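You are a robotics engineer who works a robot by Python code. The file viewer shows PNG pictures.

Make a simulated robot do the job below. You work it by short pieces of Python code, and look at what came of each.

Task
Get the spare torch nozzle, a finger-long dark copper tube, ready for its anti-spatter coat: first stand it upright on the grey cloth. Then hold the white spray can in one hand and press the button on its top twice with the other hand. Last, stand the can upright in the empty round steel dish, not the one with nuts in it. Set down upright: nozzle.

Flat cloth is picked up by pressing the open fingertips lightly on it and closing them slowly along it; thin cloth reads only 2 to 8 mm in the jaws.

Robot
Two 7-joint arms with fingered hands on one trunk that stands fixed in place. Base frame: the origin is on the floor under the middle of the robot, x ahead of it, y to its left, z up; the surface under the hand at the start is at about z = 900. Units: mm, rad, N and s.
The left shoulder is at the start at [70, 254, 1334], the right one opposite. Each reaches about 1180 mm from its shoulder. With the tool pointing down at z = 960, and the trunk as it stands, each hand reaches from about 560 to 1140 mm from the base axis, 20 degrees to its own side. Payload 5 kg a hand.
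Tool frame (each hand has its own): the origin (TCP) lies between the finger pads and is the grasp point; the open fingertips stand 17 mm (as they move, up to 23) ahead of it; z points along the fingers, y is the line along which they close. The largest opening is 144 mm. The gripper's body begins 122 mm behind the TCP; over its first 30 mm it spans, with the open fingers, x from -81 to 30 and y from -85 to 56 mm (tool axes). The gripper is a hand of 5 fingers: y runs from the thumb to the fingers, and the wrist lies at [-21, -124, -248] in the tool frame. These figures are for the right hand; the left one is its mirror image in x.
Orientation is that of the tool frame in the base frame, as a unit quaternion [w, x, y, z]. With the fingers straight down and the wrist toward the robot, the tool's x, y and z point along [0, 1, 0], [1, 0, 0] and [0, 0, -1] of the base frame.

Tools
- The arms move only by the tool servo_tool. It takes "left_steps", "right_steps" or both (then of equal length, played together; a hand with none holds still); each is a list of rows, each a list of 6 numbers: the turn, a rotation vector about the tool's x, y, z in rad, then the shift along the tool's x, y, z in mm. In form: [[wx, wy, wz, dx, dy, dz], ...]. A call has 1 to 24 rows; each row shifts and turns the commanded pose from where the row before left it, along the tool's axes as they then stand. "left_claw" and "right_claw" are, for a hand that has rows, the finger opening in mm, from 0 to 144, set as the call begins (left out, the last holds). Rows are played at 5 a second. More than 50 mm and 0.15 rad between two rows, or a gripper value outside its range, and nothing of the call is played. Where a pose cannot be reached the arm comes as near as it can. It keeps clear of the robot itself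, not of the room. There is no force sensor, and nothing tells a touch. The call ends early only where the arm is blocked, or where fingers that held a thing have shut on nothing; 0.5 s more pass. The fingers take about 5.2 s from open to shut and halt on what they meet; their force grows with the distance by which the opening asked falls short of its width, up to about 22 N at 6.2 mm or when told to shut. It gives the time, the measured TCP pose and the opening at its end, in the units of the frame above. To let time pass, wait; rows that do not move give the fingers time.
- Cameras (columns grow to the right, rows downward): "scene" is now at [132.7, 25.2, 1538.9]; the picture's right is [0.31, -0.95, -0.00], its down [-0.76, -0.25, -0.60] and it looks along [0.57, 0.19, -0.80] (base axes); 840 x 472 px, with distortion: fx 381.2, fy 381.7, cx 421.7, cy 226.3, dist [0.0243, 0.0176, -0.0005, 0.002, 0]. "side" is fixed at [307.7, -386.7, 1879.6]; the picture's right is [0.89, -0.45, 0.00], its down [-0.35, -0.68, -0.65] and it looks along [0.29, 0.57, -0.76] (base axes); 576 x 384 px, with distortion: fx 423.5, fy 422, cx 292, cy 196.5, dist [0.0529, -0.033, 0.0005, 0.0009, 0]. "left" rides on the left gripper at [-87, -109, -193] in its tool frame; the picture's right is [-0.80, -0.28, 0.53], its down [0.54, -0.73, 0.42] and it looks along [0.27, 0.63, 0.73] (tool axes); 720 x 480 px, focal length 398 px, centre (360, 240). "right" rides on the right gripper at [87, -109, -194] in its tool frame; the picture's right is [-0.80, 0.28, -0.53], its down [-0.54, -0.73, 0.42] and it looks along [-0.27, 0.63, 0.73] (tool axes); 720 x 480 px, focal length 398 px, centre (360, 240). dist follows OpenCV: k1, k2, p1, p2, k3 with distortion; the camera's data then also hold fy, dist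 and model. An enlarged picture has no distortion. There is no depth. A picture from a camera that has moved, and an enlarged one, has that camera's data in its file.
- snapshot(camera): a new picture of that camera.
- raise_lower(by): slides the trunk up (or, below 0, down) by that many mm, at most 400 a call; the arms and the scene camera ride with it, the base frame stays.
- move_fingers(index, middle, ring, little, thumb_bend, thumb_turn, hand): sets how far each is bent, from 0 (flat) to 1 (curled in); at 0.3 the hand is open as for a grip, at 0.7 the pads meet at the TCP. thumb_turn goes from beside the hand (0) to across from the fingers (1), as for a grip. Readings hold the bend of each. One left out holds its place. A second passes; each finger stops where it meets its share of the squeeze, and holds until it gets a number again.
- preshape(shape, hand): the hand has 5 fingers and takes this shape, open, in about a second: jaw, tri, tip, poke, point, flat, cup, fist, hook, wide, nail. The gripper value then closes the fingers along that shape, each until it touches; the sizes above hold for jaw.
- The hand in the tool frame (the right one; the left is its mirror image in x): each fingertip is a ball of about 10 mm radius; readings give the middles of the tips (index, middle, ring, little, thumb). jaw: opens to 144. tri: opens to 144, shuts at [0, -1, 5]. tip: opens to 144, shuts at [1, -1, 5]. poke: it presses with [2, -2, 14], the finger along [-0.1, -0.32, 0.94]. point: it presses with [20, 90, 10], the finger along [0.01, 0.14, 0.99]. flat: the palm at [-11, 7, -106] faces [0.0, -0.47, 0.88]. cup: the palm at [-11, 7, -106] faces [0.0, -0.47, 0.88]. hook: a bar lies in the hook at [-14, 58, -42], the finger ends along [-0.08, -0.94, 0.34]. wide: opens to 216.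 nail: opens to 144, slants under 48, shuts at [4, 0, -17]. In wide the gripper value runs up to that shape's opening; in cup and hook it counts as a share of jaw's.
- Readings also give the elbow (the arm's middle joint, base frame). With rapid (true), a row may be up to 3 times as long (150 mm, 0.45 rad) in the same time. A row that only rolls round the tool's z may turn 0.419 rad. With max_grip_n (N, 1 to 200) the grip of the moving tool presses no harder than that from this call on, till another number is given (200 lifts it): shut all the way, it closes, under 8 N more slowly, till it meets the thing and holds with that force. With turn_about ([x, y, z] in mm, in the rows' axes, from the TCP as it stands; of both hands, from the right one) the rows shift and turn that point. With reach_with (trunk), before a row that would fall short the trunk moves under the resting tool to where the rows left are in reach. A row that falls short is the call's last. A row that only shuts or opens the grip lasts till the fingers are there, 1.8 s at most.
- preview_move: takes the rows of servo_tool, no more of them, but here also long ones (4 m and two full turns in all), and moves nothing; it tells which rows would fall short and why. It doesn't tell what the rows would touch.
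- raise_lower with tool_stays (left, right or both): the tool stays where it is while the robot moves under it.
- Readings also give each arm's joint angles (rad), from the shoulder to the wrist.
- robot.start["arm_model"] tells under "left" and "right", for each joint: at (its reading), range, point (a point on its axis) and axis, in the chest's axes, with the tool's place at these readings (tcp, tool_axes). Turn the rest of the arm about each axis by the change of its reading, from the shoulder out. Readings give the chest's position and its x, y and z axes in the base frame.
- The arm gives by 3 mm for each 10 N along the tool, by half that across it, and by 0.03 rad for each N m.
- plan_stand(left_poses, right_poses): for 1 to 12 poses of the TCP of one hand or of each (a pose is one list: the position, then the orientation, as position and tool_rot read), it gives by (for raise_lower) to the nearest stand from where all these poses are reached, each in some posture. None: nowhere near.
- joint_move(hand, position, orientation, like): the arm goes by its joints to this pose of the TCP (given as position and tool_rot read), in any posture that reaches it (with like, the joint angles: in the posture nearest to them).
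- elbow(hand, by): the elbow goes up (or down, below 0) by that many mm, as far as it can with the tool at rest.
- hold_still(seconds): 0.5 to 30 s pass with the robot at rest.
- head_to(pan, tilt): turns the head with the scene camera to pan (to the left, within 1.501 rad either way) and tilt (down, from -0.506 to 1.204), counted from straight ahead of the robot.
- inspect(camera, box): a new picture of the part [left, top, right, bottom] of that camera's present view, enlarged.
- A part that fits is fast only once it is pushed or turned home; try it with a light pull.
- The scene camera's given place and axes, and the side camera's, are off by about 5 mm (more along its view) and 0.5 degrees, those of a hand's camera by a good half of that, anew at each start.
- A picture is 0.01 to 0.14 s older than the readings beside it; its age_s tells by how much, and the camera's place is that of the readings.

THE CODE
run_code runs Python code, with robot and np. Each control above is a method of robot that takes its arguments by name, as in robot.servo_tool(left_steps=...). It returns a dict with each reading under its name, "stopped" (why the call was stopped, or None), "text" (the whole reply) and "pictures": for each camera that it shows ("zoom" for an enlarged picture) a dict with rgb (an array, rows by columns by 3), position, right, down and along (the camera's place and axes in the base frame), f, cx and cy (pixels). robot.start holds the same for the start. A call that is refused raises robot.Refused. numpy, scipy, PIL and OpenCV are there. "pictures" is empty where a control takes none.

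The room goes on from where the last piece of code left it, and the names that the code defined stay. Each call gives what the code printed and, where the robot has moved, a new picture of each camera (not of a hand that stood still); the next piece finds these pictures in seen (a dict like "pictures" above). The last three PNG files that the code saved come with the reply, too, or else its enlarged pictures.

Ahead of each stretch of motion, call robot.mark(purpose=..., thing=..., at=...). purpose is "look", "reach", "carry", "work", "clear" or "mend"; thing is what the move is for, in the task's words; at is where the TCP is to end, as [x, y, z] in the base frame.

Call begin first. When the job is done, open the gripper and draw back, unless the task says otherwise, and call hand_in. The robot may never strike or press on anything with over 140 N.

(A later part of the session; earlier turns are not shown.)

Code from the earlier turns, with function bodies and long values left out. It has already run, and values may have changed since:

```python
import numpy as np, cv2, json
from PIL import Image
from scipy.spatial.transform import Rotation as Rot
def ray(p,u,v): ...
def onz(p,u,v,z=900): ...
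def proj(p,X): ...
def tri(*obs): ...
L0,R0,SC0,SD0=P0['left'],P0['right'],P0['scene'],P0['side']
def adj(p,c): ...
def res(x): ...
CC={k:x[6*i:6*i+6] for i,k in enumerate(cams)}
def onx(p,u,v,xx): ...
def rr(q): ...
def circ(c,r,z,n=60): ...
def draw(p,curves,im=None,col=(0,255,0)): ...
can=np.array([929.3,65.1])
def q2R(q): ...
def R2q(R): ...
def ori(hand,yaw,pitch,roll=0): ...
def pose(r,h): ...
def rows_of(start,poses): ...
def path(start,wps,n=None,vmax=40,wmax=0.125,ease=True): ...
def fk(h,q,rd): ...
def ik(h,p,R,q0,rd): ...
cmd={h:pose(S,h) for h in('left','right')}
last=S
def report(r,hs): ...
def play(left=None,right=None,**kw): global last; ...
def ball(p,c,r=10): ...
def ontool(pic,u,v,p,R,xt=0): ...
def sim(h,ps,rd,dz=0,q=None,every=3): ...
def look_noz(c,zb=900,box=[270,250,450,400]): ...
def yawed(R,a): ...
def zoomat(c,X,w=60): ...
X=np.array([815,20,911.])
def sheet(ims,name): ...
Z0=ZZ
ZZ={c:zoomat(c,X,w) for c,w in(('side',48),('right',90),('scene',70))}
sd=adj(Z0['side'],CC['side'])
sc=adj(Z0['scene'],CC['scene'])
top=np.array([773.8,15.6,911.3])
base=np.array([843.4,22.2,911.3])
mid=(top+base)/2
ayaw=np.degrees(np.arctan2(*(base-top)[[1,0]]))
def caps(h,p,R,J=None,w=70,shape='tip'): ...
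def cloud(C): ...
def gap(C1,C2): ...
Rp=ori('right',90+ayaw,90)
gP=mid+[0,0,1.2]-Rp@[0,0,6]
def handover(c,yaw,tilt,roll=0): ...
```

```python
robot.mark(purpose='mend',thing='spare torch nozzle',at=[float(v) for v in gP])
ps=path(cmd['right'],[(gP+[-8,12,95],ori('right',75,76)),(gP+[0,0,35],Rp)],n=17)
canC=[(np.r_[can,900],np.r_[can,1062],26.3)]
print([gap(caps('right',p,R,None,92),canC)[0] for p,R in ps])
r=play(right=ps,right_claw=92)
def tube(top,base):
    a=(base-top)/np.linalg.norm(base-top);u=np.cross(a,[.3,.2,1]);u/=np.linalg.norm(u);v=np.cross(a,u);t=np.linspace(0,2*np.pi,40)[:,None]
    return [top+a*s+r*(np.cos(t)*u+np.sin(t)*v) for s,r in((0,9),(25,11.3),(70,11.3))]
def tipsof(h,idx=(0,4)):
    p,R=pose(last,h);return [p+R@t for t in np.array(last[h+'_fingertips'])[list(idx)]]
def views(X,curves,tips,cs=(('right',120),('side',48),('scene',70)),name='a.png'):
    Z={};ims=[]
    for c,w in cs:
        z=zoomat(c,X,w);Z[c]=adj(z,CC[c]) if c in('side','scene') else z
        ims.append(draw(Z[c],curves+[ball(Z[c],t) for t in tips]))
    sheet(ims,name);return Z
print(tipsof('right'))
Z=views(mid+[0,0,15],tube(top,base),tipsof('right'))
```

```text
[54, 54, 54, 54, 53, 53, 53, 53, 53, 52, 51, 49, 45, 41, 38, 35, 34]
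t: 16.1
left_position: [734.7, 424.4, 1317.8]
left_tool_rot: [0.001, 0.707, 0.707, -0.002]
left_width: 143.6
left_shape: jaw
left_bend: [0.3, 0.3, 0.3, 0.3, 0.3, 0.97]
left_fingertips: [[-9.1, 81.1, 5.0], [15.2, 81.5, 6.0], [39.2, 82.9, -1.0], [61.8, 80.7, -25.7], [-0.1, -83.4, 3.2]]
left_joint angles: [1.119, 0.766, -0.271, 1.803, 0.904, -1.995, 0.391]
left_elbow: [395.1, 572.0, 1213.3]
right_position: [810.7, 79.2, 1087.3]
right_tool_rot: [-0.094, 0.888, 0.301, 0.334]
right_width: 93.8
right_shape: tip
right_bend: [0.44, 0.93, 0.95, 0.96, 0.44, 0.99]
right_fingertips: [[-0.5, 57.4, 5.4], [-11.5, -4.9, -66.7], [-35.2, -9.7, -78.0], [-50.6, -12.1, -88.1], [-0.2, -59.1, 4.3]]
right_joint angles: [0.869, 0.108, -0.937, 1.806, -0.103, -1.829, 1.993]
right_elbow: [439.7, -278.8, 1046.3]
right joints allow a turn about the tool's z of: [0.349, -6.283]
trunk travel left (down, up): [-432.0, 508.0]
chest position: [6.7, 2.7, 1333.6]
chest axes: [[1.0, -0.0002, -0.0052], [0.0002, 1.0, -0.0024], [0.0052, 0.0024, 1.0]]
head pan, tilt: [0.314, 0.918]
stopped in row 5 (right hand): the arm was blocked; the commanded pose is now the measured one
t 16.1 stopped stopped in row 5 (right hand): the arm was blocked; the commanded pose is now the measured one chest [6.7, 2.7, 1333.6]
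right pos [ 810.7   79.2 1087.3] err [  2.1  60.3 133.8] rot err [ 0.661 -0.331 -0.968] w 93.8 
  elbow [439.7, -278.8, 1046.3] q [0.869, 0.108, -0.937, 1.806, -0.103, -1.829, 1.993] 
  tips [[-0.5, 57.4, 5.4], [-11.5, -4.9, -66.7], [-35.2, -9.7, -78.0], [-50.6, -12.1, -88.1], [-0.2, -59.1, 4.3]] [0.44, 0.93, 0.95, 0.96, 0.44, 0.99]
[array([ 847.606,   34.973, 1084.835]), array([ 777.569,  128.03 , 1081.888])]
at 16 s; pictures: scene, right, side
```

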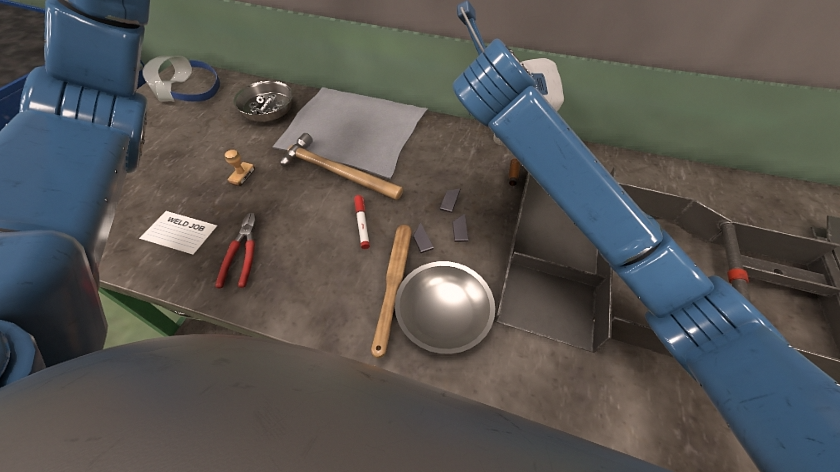

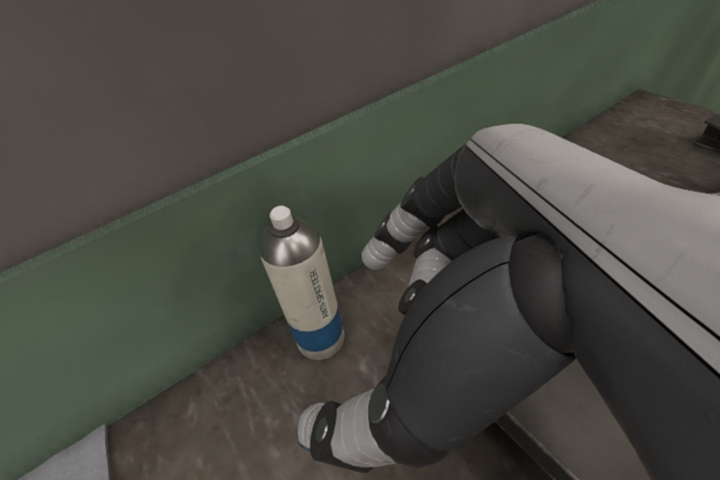

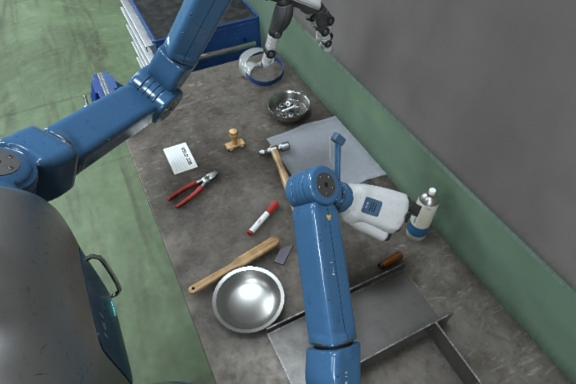

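```python
cmd['right']=pose(last,'right')
for h in('right','left'):
    p,R,J=fk(h,last[h+'_joint angles'],last);print(h,p,J)
p,R,J=fk('right',last['right_joint angles'],last)
ze=robot.inspect(camera='scene',box=[560,210,840,420])['pictures']['zoom'];ze=adj(ze,CC['scene'])
im=draw(ze,[J[1:6],ball(ze,J[3],50),ball(ze,J[4],45)])
zs=adj(robot.inspect(camera='side',box=[230,250,430,384])['pictures']['zoom'],CC['side'])
sheet([im,draw(zs,[J[3:6]])],'a.png')
d=cv2.absdiff(seen['scene']['rgb'],SC0['rgb']);Image.fromarray(np.clip(d.astype(int)*5,0,255).astype(np.uint8)).save('b.png')
print(np.array(rows_of(ps[0],ps[1:6])))
ps2=path(cmd['right'],[(gP+[-8,12,95],ori('right',75,76)),(gP+[0,0,35],Rp)],n=15)
print(robot.preview_move(right_steps=rows_of(cmd['right'],ps2))['text'])
sim('right',ps2,last,every=1)
```

```text
right [ 802.337   77.98  1091.471] [[  68.269 -170.311 1334.395]
 [  68.246 -252.311 1334.493]
 [ 174.951 -267.645 1244.486]
 [ 439.714 -275.01  1048.48 ]
 [ 505.078 -160.939 1103.627]
 [ 581.064   75.446 1260.583]
 [ 624.728   65.256 1228.546]]
left [ 727.189  423.667 1324.061] [[  68.339  173.09  1333.871]
 [  68.356  255.09  1333.774]
 [ 159.491  352.295 1289.555]
 [ 392.66   572.572 1214.005]
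 [ 477.867  546.83  1325.461]
 [ 601.762  445.169 1571.725]
 [ 635.083  445.184 1527.911]]
[[ 0.023 -0.03  -0.041 -5.133  2.817 -0.438]
 [ 0.035 -0.045 -0.061 -7.904  3.857  0.181]
 [ 0.039 -0.051 -0.069 -9.146  3.779  1.421]
 [ 0.039 -0.051 -0.069 -9.216  3.173  2.691]
 [ 0.039 -0.051 -0.069 -9.113  2.624  3.906]]
every row is in reach
right fingertips at the last pose, as now bent (base frame): [[865.0, 24.0, 947.0], [804.0, 6.0, 1020.0], [801.0, -17.0, 1031.0], [801.0, -34.0, 1041.0], [749.0, 13.0, 949.0]]
0 [ 810.   77. 1085.] [ 0.88  0.11 -0.93  1.78 -0.08 -1.81  1.97] 0.0 elb [ 441. -278. 1051.] wr [ 591.   72. 1258.]
1 [ 808.   72. 1081.] [ 0.88  0.14 -0.93  1.79 -0.04 -1.79  1.92] 0.0 elb [ 442. -288. 1053.] wr [ 594.   61. 1259.]
2 [ 806.   65. 1074.] [ 0.89  0.17 -0.93  1.8   0.03 -1.77  1.84] 0.0 elb [ 443. -303. 1056.] wr [ 599.   46. 1260.]
3 [ 804.   58. 1066.] [ 0.89  0.2  -0.93  1.81  0.09 -1.74  1.76] 0.0 elb [ 444. -316. 1060.] wr [ 606.   32. 1260.]
4 [ 803.   52. 1058.] [ 0.9   0.22 -0.92  1.8   0.15 -1.72  1.68] 0.0 elb [ 445. -328. 1065.] wr [ 614.   20. 1260.]
5 [ 802.   46. 1049.] [ 0.91  0.24 -0.93  1.79  0.21 -1.69  1.6 ] 0.0 elb [ 446. -339. 1070.] wr [ 623.    9. 1259.]
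6 [ 801.   41. 1039.] [ 0.92  0.26 -0.93  1.78  0.27 -1.66  1.52] 0.0 elb [ 448. -347. 1075.] wr [ 632.   -0. 1257.]
7 [ 801.   37. 1029.] [ 0.94  0.28 -0.94  1.75  0.33 -1.64  1.43] 0.0 elb [ 450. -354. 1080.] wr [ 643.   -7. 1254.]
8 [ 801.   33. 1018.] [ 0.95  0.29 -0.95  1.73  0.39 -1.62  1.35] 0.0 elb [ 452. -359. 1086.] wr [ 654.  -13. 1251.]
9 [ 801.   29. 1007.] [ 0.96  0.3  -0.97  1.71  0.42 -1.59  1.26] 0.0 elb [ 454. -363. 1091.] wr [ 662.  -16. 1245.]
10 [802.  26. 995.] [ 0.97  0.31 -0.99  1.69  0.44 -1.56  1.18] 0.0 elb [ 455. -367. 1094.] wr [ 668.  -17. 1235.]
11 [804.  23. 982.] [ 0.98  0.32 -1.02  1.66  0.46 -1.53  1.1 ] 0.0 elb [ 456. -369. 1098.] wr [ 674.  -17. 1225.]
12 [806.  21. 968.] [ 0.99  0.32 -1.05  1.64  0.48 -1.49  1.02] 0.0 elb [ 458. -370. 1101.] wr [ 680.  -16. 1214.]
13 [808.  19. 958.] [ 1.    0.32 -1.07  1.62  0.49 -1.47  0.96] 0.0 elb [ 459. -370. 1103.] wr [ 685.  -15. 1206.]
14 [809.  19. 953.] [ 1.    0.32 -1.08  1.61  0.5  -1.46  0.94] 0.0 elb [ 460. -370. 1104.] wr [ 687.  -14. 1202.]
at 16 s; pictures: scene, side, a.png, b.png
```

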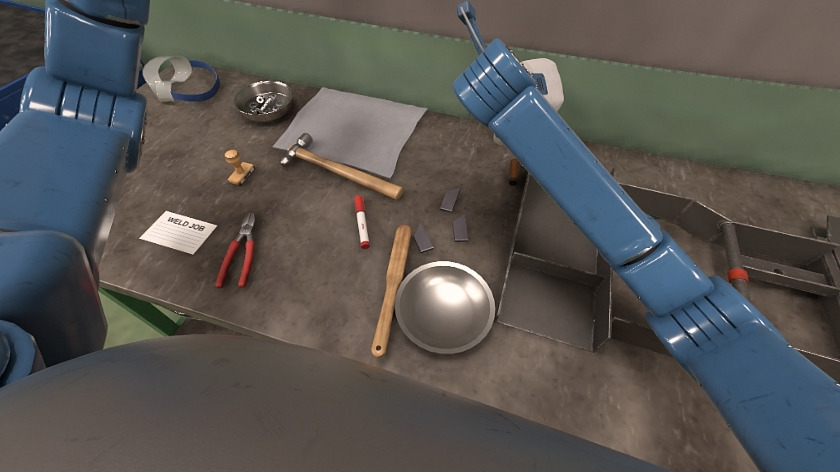

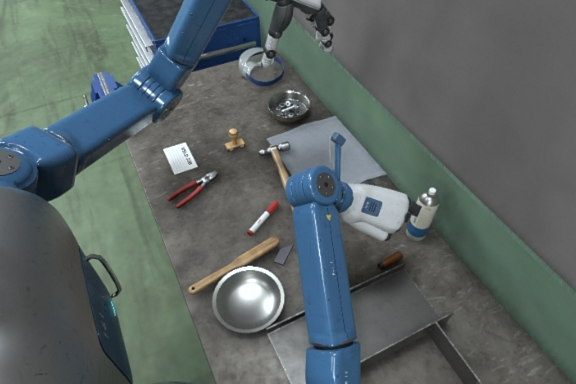

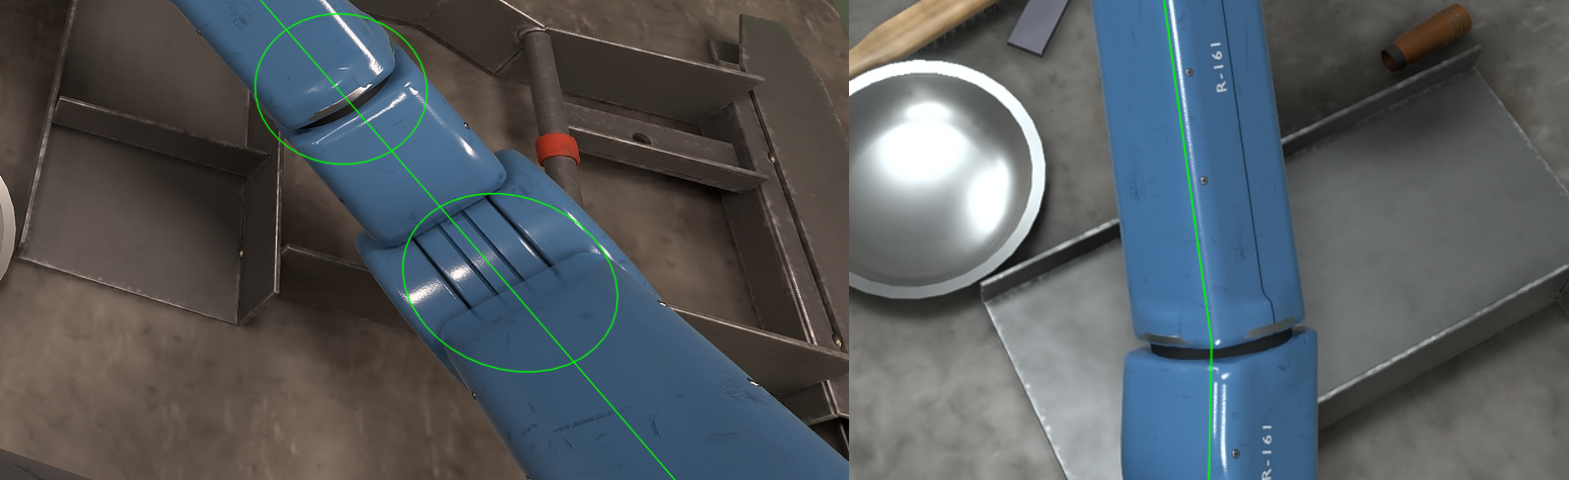

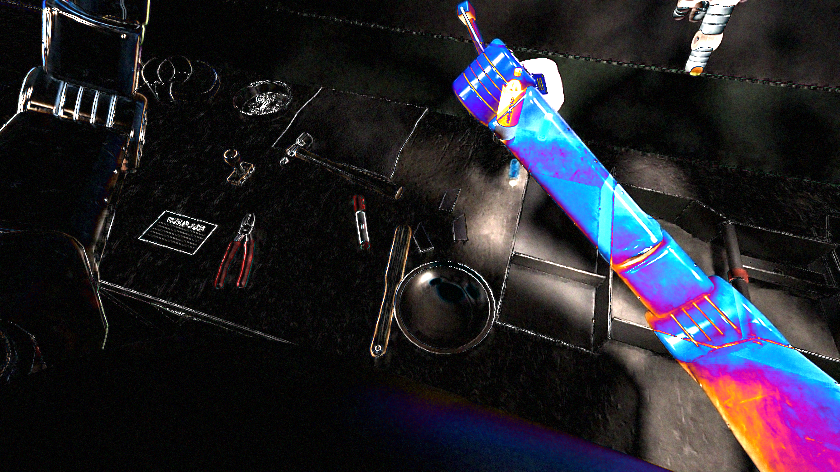

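```python
r=robot.raise_lower(by=180,tool_stays='both');last=r
report(r,['left','right'])
```

```text
t 19.3 stopped None chest [8.1, 3.1, 1513.6]
left pos [ 734.7  426.2 1318.4] err [-0.2  1.5  0.5] rot err [ 0.     0.003 -0.   ] w 143.6 
  elbow [307.2, 588.1, 1291.2] q [0.709, 0.82, -0.208, 1.936, 0.826, -1.731, 0.408] 
  tips [[-9.1, 81.1, 5.0], [15.2, 81.5, 6.0], [39.2, 82.9, -1.0], [61.8, 80.7, -25.7], [-0.1, -83.4, 3.2]] [0.3, 0.3, 0.3, 0.3, 0.3, 0.97]
right pos [ 810.2   78.7 1086.6] err [-0.5 -0.5 -0.7] rot err [ 0.003 -0.001 -0.001] w 92.4 
  elbow [384.9, -296.7, 1164.9] q [0.691, 0.159, -1.049, 1.66, -0.225, -1.567, 2.154] 
  tips [[-0.3, 55.8, 5.9], [-11.5, -4.9, -66.7], [-35.2, -9.7, -78.0], [-50.6, -12.1, -88.1], [0.5, -57.5, 3.7]] [0.44, 0.93, 0.95, 0.96, 0.44, 0.99]
at 19 s; pictures: scene, side
```

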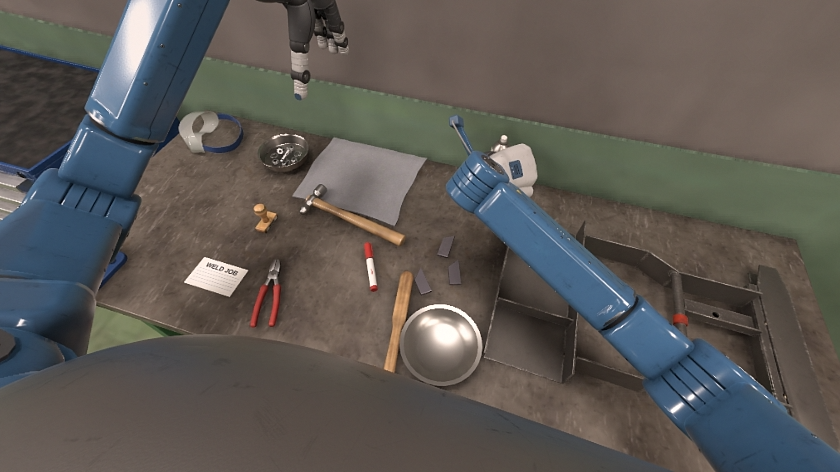

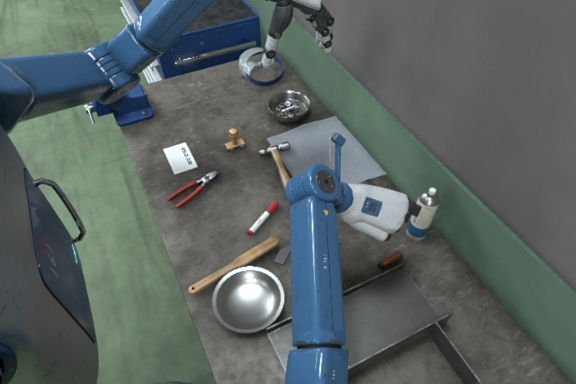

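```python
Rp=ori('right',90+ayaw,90)@Rot.from_rotvec([-0.02,0,0]).as_matrix();gP=mid+[0,0,1.2]-Rp@[0,-0.5,5]
print([gP+Rp@t for t in([0,45,6],[0,-46,4])])
robot.mark(purpose='mend',thing='spare torch nozzle',at=[float(v) for v in gP])
r=play(right=path(cmd['right'],[(gP+[-8,12,90],ori('right',78,78)),(gP+[0,0,30],Rp)],n=15))
print(tipsof('right'))
Z=views(mid+[0,0,15],tube(top,base),tipsof('right'),cs=(('right',150),('side',48),('scene',70)))
```

```text
[array([853.908,  23.196, 912.41 ]), array([763.292,  14.604, 912.59 ])]
t 22.8 stopped None chest [9.2, 2.9, 1513.7]
right pos [808.8  18.2 945.7] err [-0.198 -0.738 -1.809] rot err [0.    0.002 0.005] w 92.3 
  elbow [432.0, -374.5, 1240.3] q [0.897, 0.332, -1.286, 1.445, 0.361, -1.154, 1.079] 
  tips [[-0.3, 55.8, 5.9], [-11.5, -4.9, -66.7], [-35.2, -9.7, -78.0], [-50.6, -12.1, -88.1], [0.5, -57.5, 3.7]] [0.44, 0.93, 0.95, 0.96, 0.44, 0.99]
[array([864.455,  23.433, 940.83 ]), array([751.61 ,  13.02 , 940.941])]
at 23 s; pictures: scene, right, side
```

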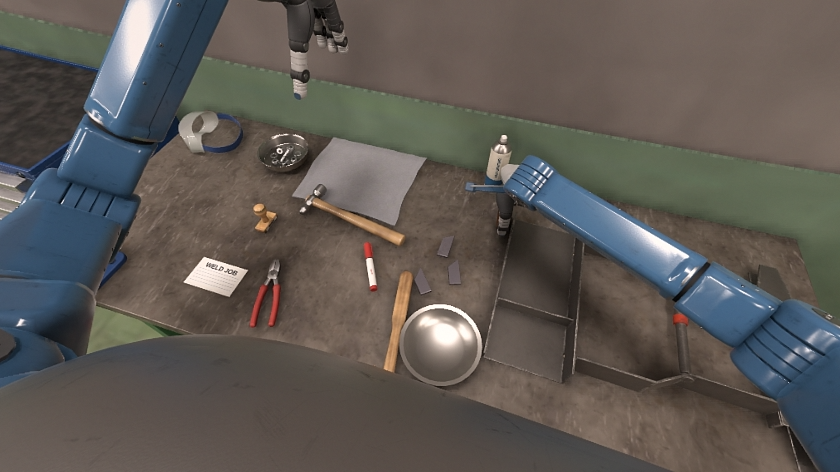

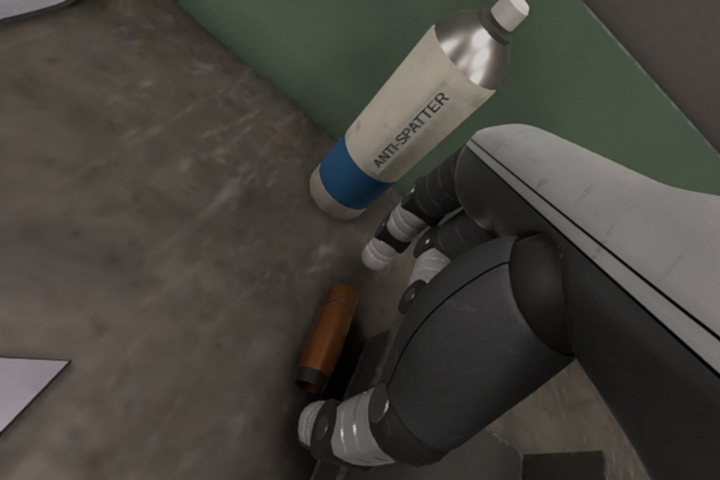

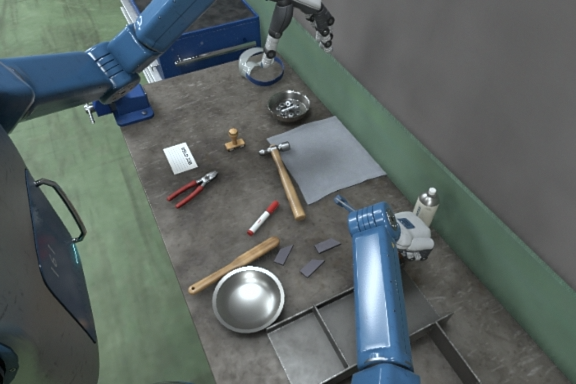

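View /workdir/runs/start0/a.png

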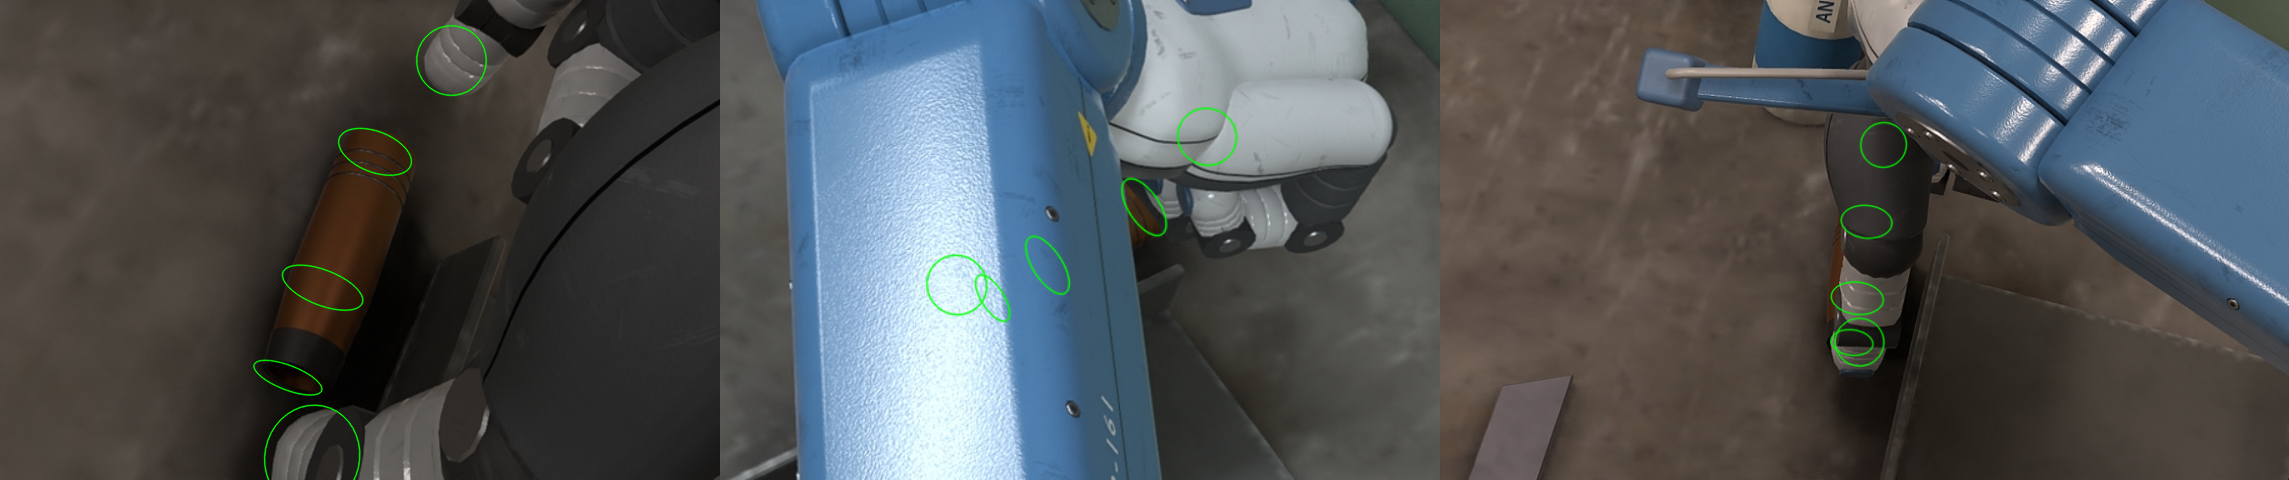

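```python
print(onz(Z['right'],295,377,911.3),onz(Z['right'],377,152,911.3))
top=np.array([773.8,14.5,911.3]);base=np.array([843.4,22.3,911.3]);mid=(top+base)/2
Rp=yawed(Rp,0.8);gP=mid+[0,0.4,2.2]-Rp@[0,-0.5,5]
r=play(right=path(cmd['right'],[(gP,Rp)],n=4),right_claw=84)
if not r['stopped']:
    print(tipsof('right'))
    Z=views(mid,tube(top,base),tipsof('right'),cs=(('right',130),),name='b.png')
    r=play(right=[cmd['right']]*5,right_claw=0,max_grip_n=6)
    print(tipsof('right'))
    Z=views(mid,tube(top,base),tipsof('right'),cs=(('right',130),('scene',70)),name='c.png')
    Image.fromarray(Z['right']['rgb']).save('d.png')
```

```text
[775.002  13.843 911.3  ] [844.059  21.471 911.3  ]
t 23.9 stopped None chest [9.2, 3.5, 1514.6]
right pos [808.5  18.7 919.6] err [-0.498 -0.143  1.091] rot err [-0.001  0.003 -0.001] w 84.5 
  elbow [426.0, -363.6, 1232.1] q [0.88, 0.316, -1.304, 1.389, 0.346, -1.098, 1.08] 
  tips [[0.1, 52.6, 6.0], [-13.0, -4.8, -65.7], [-35.2, -9.7, -78.0], [-52.5, -12.0, -88.1], [-0.1, -53.9, 4.2]] [0.46, 0.93, 0.95, 0.96, 0.46, 0.99]
[array([860.88 ,  24.45 , 914.492]), array([755.001,  12.819, 914.487])]
t 26.4 stopped None chest [9.2, 3.4, 1514.6]
right pos [808.3  19.1 919.3] err [-0.698  0.257  0.791] rot err [-0.001  0.003 -0.001] w 59.7 
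  elbow [426.0, -363.6, 1232.1] q [0.88, 0.316, -1.304, 1.389, 0.344, -1.098, 1.08] 
  tips [[-0.1, 37.6, 4.3], [-11.7, -1.6, -83.4], [-35.1, -7.1, -92.1], [-51.6, -8.2, -99.9], [0.1, -42.2, 4.4]] [0.54, 1.0, 1.0, 1.0, 0.53, 1.0]
[array([845.761,  23.04 , 915.638]), array([766.414,  14.674, 914.185])]
at 26 s; pictures: scene, right, side, b.png, c.png, d.png
```

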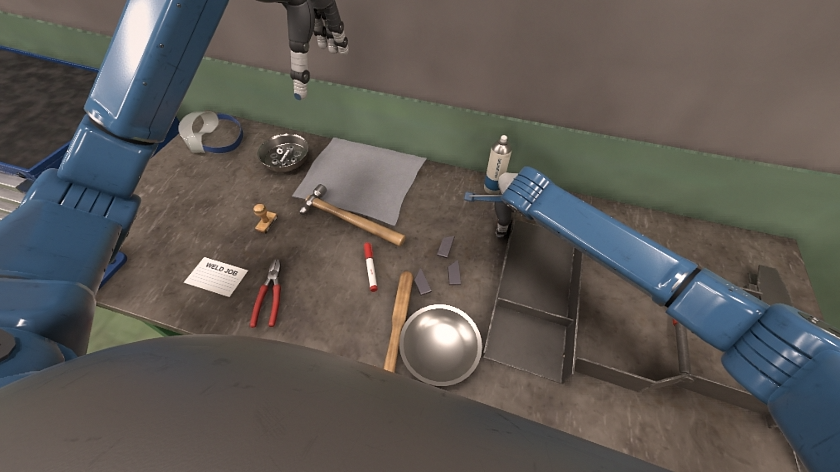

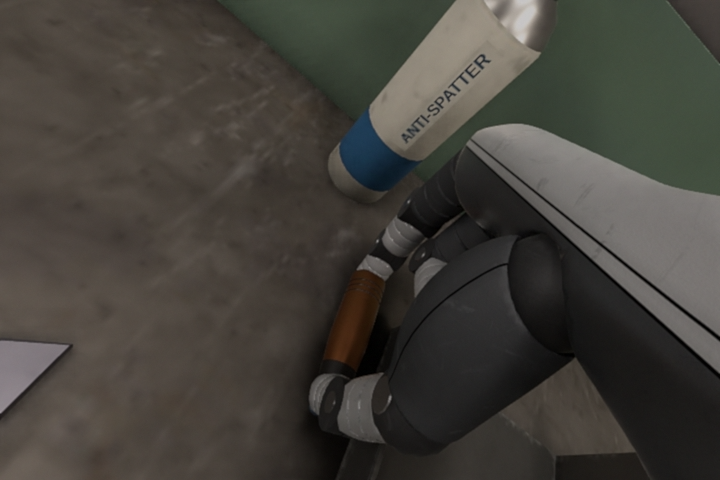

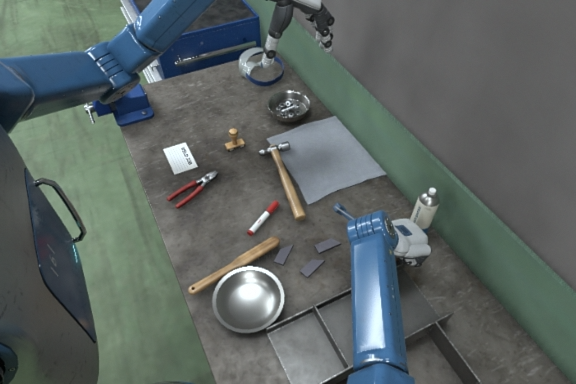

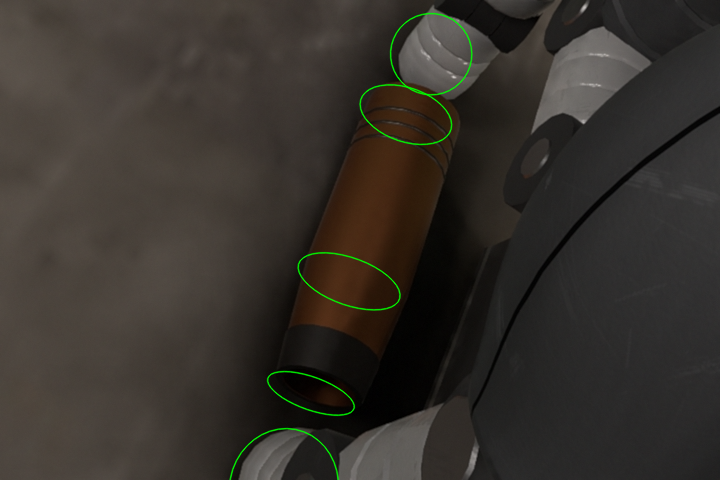

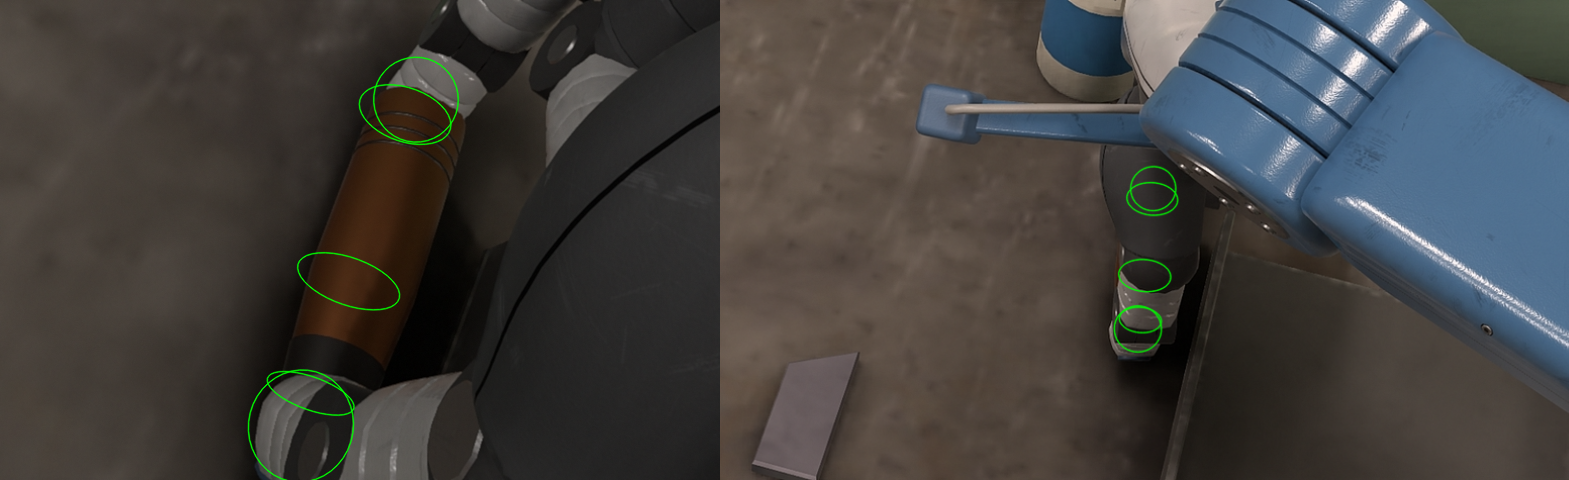

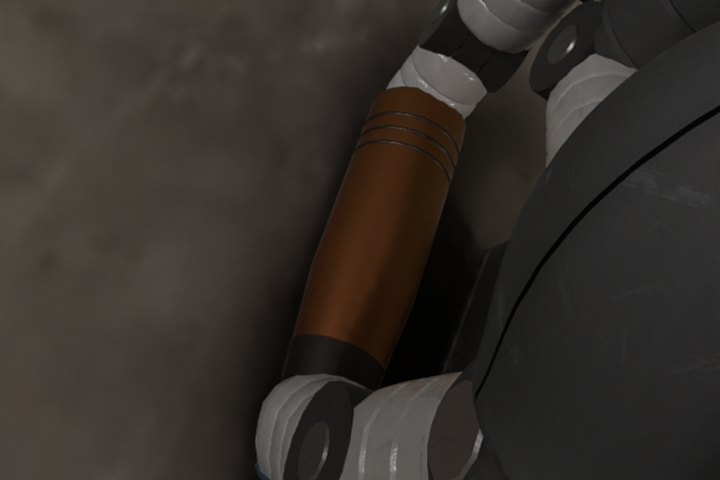

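```python
NC=np.array([0,-0.3,4.6])   # nozzle centre in the right tool frame
def handover(c,yaw,tilt,roll=0):
    RL=ori('left',yaw,tilt,roll);a=RL[:,2]
    zR=RL[:,0];RR=np.stack([np.cross(a,zR),a,zR],1)
    return (c-RR@NC,RR),(c-a*4-RL@[3.5,0,5],RL)
for c,yaw,tilt,roll in(([790,170,975.],-75,40,0),([790,170,975.],-60,40,0),([790,170,975.],-85,45,0)):
    print('===',c,yaw,tilt,roll)
    HR,HL=handover(np.array(c),yaw,tilt,roll)
    q=sim('right',path(cmd['right'],[HR]),last,every=99)
    ql=sim('left',path(cmd['left'],[(HL[0]-HL[1][:,2]*110,HL[1]),HL]),last,every=99)
    CR=caps('right',*HR,fk('right',q,last)[2],60);CL=caps('left',*HL,fk('left',ql,last)[2],23,'tri')
    print('gap',gap(CR,CL),gap(CR[:7]+CR[10:],CL),gap(CR,CL[:7]+CL[10:12]),'can',gap(CR,canC),gap(CL,canC))
    sim('left',path(HL,[(np.array([835,430,950.]),ori('left',-85,90))]),last,q=ql,every=99)
```

```text
=== [790, 170, 975.0] -75 40 0
0 [809.  23. 920.] [ 0.88  0.29 -1.29  1.35  0.36 -1.11  1.09] 0.0 elb [ 430. -355. 1231.] wr [ 685.  -11. 1168.]
13 [791. 167. 978.] [ 0.9  -0.12 -0.83  0.9   0.6  -1.62  2.02] 0.0 elb [ 446. -169. 1246.] wr [ 787.   99. 1248.]
0 [ 735.  419. 1303.] [ 0.67  0.8  -0.19  1.92  0.82 -1.69  0.42] 0.0 elb [ 302.  588. 1277.] wr [ 610.  450. 1550.]
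11 [789. 174. 983.] [ 0.18  0.24 -0.07  1.61  0.77 -0.86  0.5 ] 0.0 elb [ 187.  363. 1073.] wr [ 616.  339. 1127.]
gap (14, 7, 9) (16, 6, 9) (17, 7, 6) can (57, 2, 0) (121, 9, 0)
0 [792. 192. 981.] [ 0.2   0.26 -0.07  1.61  0.75 -0.89  0.49] 0.0 elb [ 193.  375. 1078.] wr [ 622.  350. 1135.]
7 [835. 430. 950.] [ 0.45  0.52 -0.27  1.39  0.44 -1.1   0.25] 0.0 elb [ 279.  482. 1160.] wr [ 709.  440. 1198.]
=== [790, 170, 975.0] -60 40 0
0 [808.  24. 921.] [ 0.88  0.29 -1.29  1.35  0.37 -1.11  1.09] 0.0 elb [ 431. -353. 1232.] wr [ 687.   -9. 1169.]
11 [792. 167. 978.] [ 0.96 -0.13 -0.9   0.79  0.69 -1.57  1.75] 0.0 elb [ 462. -162. 1271.] wr [ 805.  101. 1248.]
0 [ 735.  418. 1304.] [ 0.67  0.8  -0.19  1.93  0.81 -1.69  0.44] 0.0 elb [ 302.  587. 1276.] wr [ 608.  447. 1550.]
11 [788. 174. 983.] [ 0.1   0.14 -0.06  1.72  0.37 -0.8   0.85] 0.0 elb [ 151.  320. 1057.] wr [ 578.  288. 1127.]
gap (14, 7, 9) (16, 6, 9) (17, 7, 6) can (37, 2, 0) (125, 9, 0)
0 [790. 188. 982.] [ 0.12  0.18 -0.07  1.72  0.38 -0.83  0.83] 0.0 elb [ 159.  336. 1061.] wr [ 585.  300. 1133.]
8 [835. 430. 950.] [ 0.46  0.55 -0.31  1.39  0.46 -1.08  0.28] 0.0 elb [ 280.  491. 1167.] wr [ 709.  440. 1198.]
=== [790, 170, 975.0] -85 45 0
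0 [809.  22. 920.] [ 0.88  0.3  -1.29  1.35  0.36 -1.1   1.09] 0.0 elb [ 430. -356. 1231.] wr [ 685.  -12. 1167.]
14 [790. 167. 978.] [ 0.83 -0.09 -0.77  0.99  0.61 -1.61  2.18] 0.0 elb [ 431. -184. 1222.] wr [ 777.   77. 1242.]
0 [ 738.  418. 1305.] [ 0.68  0.8  -0.2   1.91  0.83 -1.69  0.41] 0.0 elb [ 306.  586. 1279.] wr [ 614.  449. 1552.]
11 [790. 174. 984.] [ 0.26  0.3  -0.12  1.55  0.89 -0.96  0.35] 0.0 elb [ 221.  390. 1091.] wr [ 649.  353. 1144.]
gap (14, 7, 9) (16, 6, 9) (17, 7, 6) can (71, 2, 0) (118, 9, 0)
0 [793. 195. 981.] [ 0.28  0.33 -0.13  1.54  0.85 -0.98  0.35] 0.0 elb [ 226.  401. 1096.] wr [ 654.  364. 1154.]
6 [835. 430. 950.] [ 0.45  0.53 -0.28  1.39  0.44 -1.1   0.26] 0.0 elb [ 280.  483. 1161.] wr [ 709.  440. 1198.]
at 26 s; pictures: none, as the robot has not moved
```

```python
hc=np.array([790,170,968.]);HR,HL=handover(hc,-72,40)
p0,R0_=cmd['right']
psR=path(cmd['right'],[(p0+[0,3,26],R0_),HR],n=22)
aL=HL[1][:,2]
psL=path(cmd['left'],[(HL[0]-aL*190+[0,0,15],ori('left',-76,52)),(HL[0]-aL*80,HL[1])],n=22)
print([gap(caps('right',*a,None,60),caps('left',*b,None,90,'tri'))[0] for a,b in zip(psR,psL)])
print([gap(caps('right',*a,None,60),canC)[0] for a in psR])
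print(np.linalg.norm(np.array(rows_of(cmd['right'],psR))[:,:3],axis=1).max(),np.linalg.norm(np.array(rows_of(cmd['left'],psL))[:,3:],axis=1).max())
pv=robot.preview_move(right_steps=rows_of(cmd['right'],psR),left_steps=rows_of(cmd['left'],psL))['text'];print(pv)
if 'every row is in reach' in pv:
    robot.mark(purpose='mend',thing='spare torch nozzle',at=[float(v) for v in HR[0]])
    last=robot.preshape(shape='tri',hand='left')
    r=play(left=psL,right=psR,left_claw=56)
    def noz_in_right():
        p,R=pose(last,'right');return p+R@(NC+[0,-35,0]),p+R@(NC+[0,35,0])
    Z=views(hc,tube(*noz_in_right()),tipsof('right')+tipsof('left',(0,1,4)),cs=(('right',200),('left',150),('side',48),('scene',70)))
    im=np.array(Image.open('a.png'));Image.fromarray(im[:,:1440]).save('h1.png');Image.fromarray(im[:,1440:]).save('h2.png')
```

```text
[345, 329, 310, 286, 263, 243, 225, 207, 191, 179, 169, 162, 157, 155, 154, 145, 119, 94, 72, 57, 47, 41]
[43, 42, 41, 39, 38, 36, 33, 31, 29, 28, 27, 27, 28, 28, 29, 31, 34, 38, 43, 47, 50, 52]
0.0847854311335811 19.197973206548387
every row is in reach
left fingertips at the last pose, as now bent (base frame): [[849.0, 250.0, 1033.0], [845.0, 264.0, 1013.0], [840.0, 283.0, 1000.0], [827.0, 315.0, 1000.0], [691.0, 206.0, 1027.0]]
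right fingertips at the last pose, as now bent (base frame): [[798.0, 142.0, 943.0], [794.0, 114.0, 1037.0], [774.0, 105.0, 1046.0], [759.0, 95.0, 1053.0], [779.0, 200.0, 995.0]]
t 33.0 stopped None chest [8.7, 2.9, 1512.7]
left pos [ 767.3  235.7 1029.4] err [-2.327  2.999  1.511] rot err [0.003 0.001 0.002] w 55.3 
  elbow [157.4, 402.7, 1077.7] q [0.12, 0.33, -0.003, 1.77, 0.778, -0.929, 0.611] 
  tips [[-12.3, 36.6, 6.4], [11.8, 38.3, 4.8], [34.5, -10.1, -79.1], [51.2, -11.3, -88.2], [0.0, -39.3, 4.1]] [0.55, 0.55, 0.95, 0.96, 0.55, 1.0]
right pos [790.9 165.8 970.2] err [-0.085 -1.169 -1.131] rot err [-0.     0.004 -0.003] w 58.9 
  elbow [471.7, -200.8, 1276.5] q [1.005, -0.044, -1.11, 0.908, 0.888, -1.525, 2.079] 
  tips [[-0.1, 37.6, 4.3], [-12.9, -3.1, -84.4], [-36.0, -6.0, -92.5], [-51.6, -8.2, -99.9], [-0.9, -42.1, 3.8]] [0.54, 1.0, 1.0, 1.0, 0.53, 1.0]
at 33 s; pictures: scene, right, left, side, h1.png, h2.png
```

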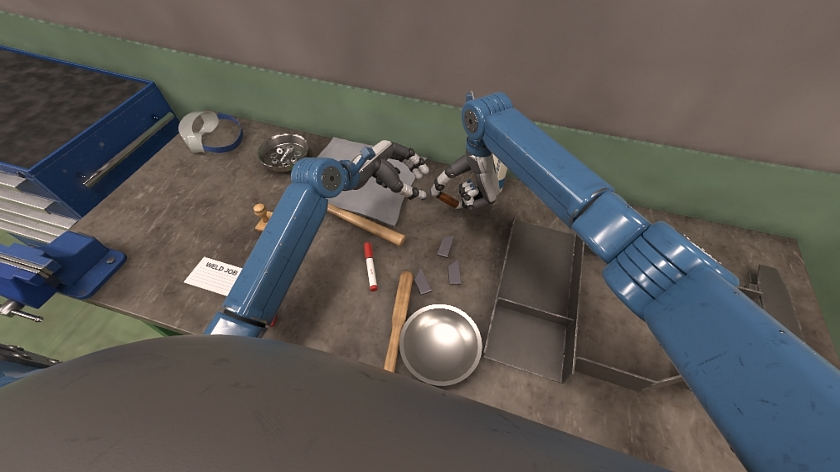

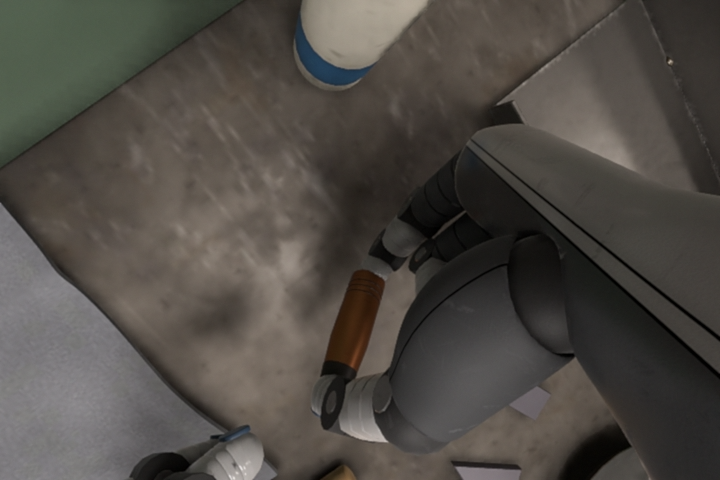

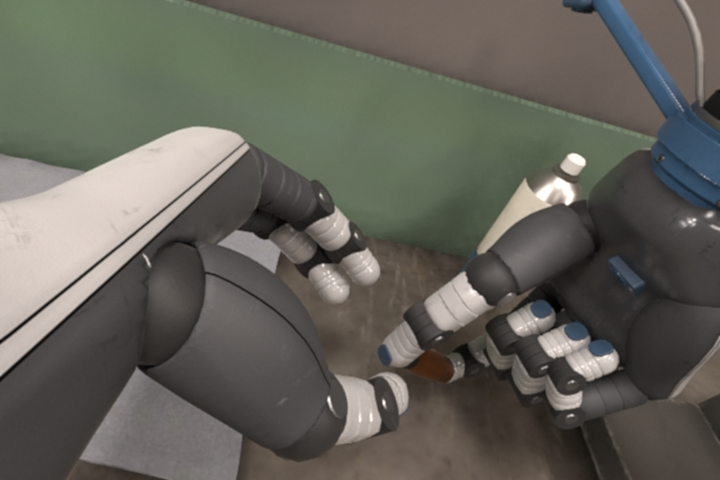

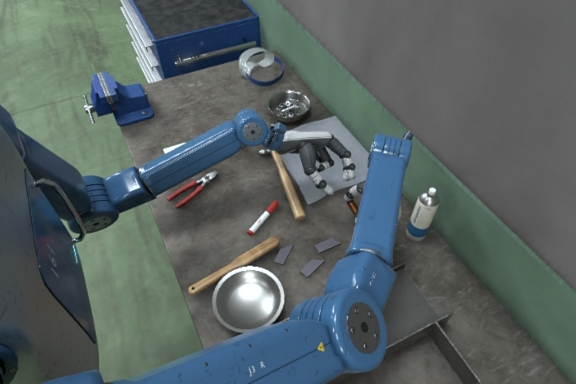

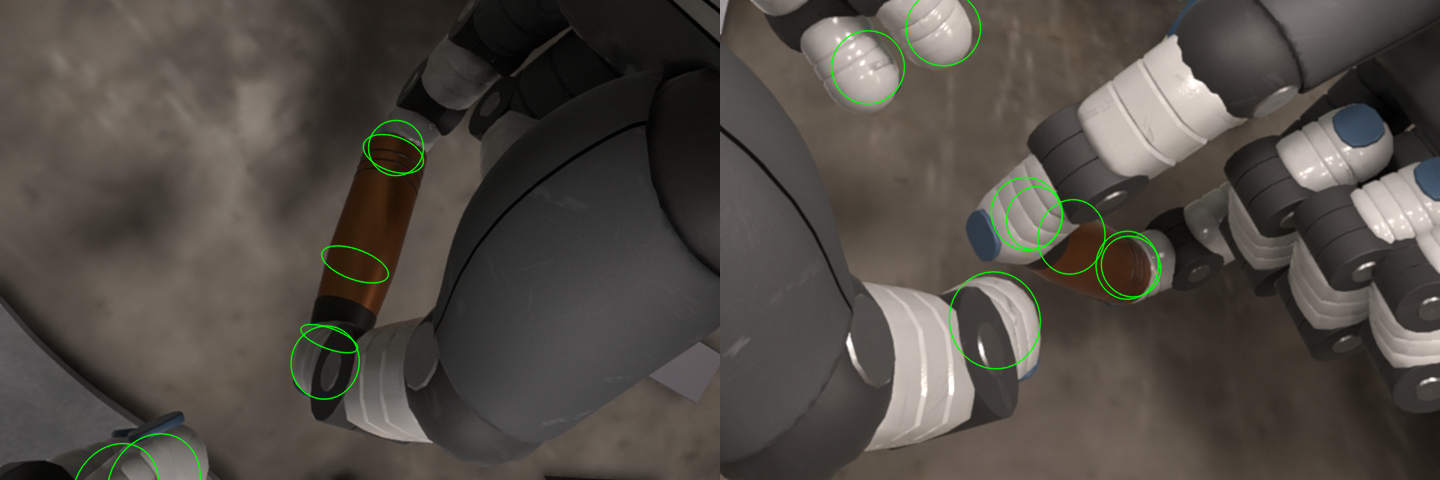

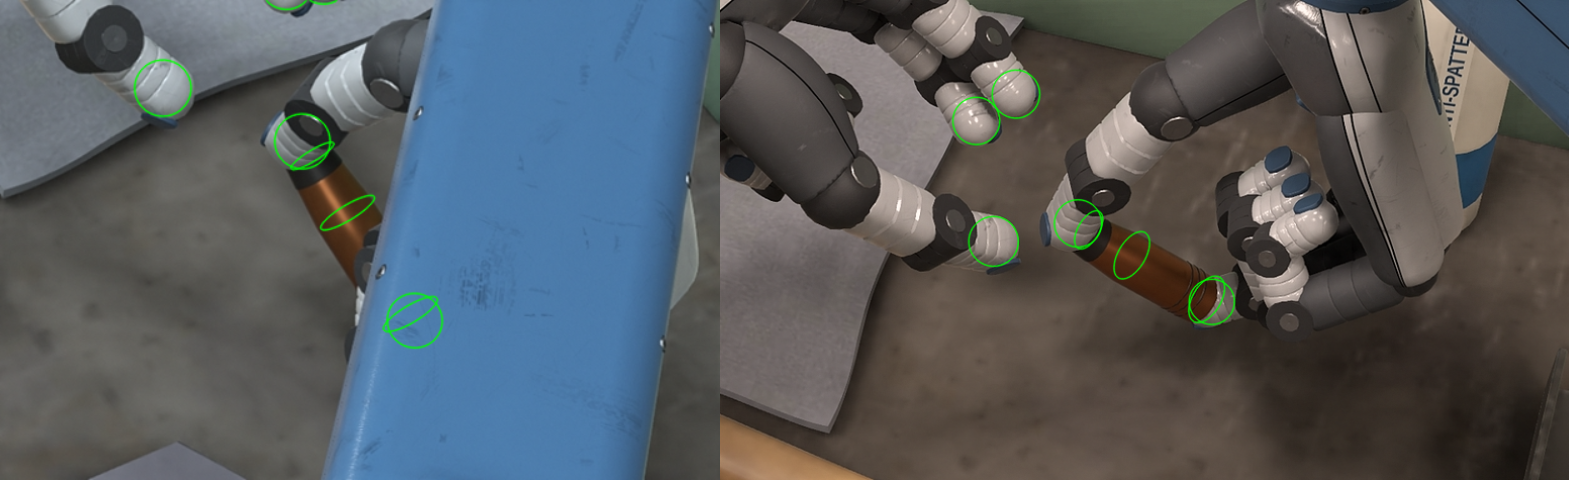

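```python
NC=np.array([-1.3,-0.3,5.8])
cmd['left']=(pose(last,'left')[0],cmd['left'][1])
pr,Rr=pose(last,'right');c=pr+Rr@NC;RL=HL[1]
tL=c-RL[:,2]*4-RL@[0,1.2,5.5]
robot.mark(purpose='mend',thing='spare torch nozzle',at=[float(v) for v in tL])
psL=path(cmd['left'],[(tL,RL)],n=7)
pv=robot.preview_move(left_steps=rows_of(cmd['left'],psL))['text'];print(pv)
k=0
def quad(X,curves,tips,cs=(('right',160),('left',130),('side',48),('scene',70))):
    global k
    Z=views(X,curves,tips,cs=cs,name='q.png');im=np.array(Image.open('q.png'));k+=1
    Image.fromarray(im[:,:1440]).save(f'v{k}a.png')
    if im.shape[1]>1440: Image.fromarray(im[:,1440:]).save(f'v{k}b.png')
    import os;os.remove('q.png');return Z
if 'every row is in reach' in pv:
    r=play(left=psL,left_claw=42)
    pl,Rl=pose(last,'left');print('nozzle in left',[Rl.T@(t-pl) for t in noz_in_right()])
    Z=quad(c,tube(*noz_in_right()),tipsof('left',(0,1,4)))
```

```text
every row is in reach
left fingertips at the last pose, as now bent (base frame): [[826.0, 174.0, 977.0], [821.0, 189.0, 959.0], [751.0, 250.0, 996.0], [745.0, 266.0, 990.0], [750.0, 159.0, 969.0]]
t 34.9 stopped None chest [8.3, 1.8, 1514.6]
left pos [785.2 174.5 971.5] err [ 0.158 -1.219 -0.566] rot err [0.004 0.    0.001] w 40.7 
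  elbow [170.9, 356.2, 1069.5] q [0.14, 0.225, -0.07, 1.649, 0.695, -0.824, 0.569] 
  tips [[-12.1, 30.3, 5.9], [11.4, 31.6, 6.6], [34.5, -10.1, -79.1], [52.5, -11.0, -88.6], [-0.3, -32.1, 4.0]] [0.58, 0.58, 0.95, 0.96, 0.59, 1.0]
nozzle in left [array([  0.206,   0.781, -28.16 ]), array([ 0.344,  0.399, 41.838])]
at 35 s; pictures: scene, left, side, v1a.png, v1b.png
```

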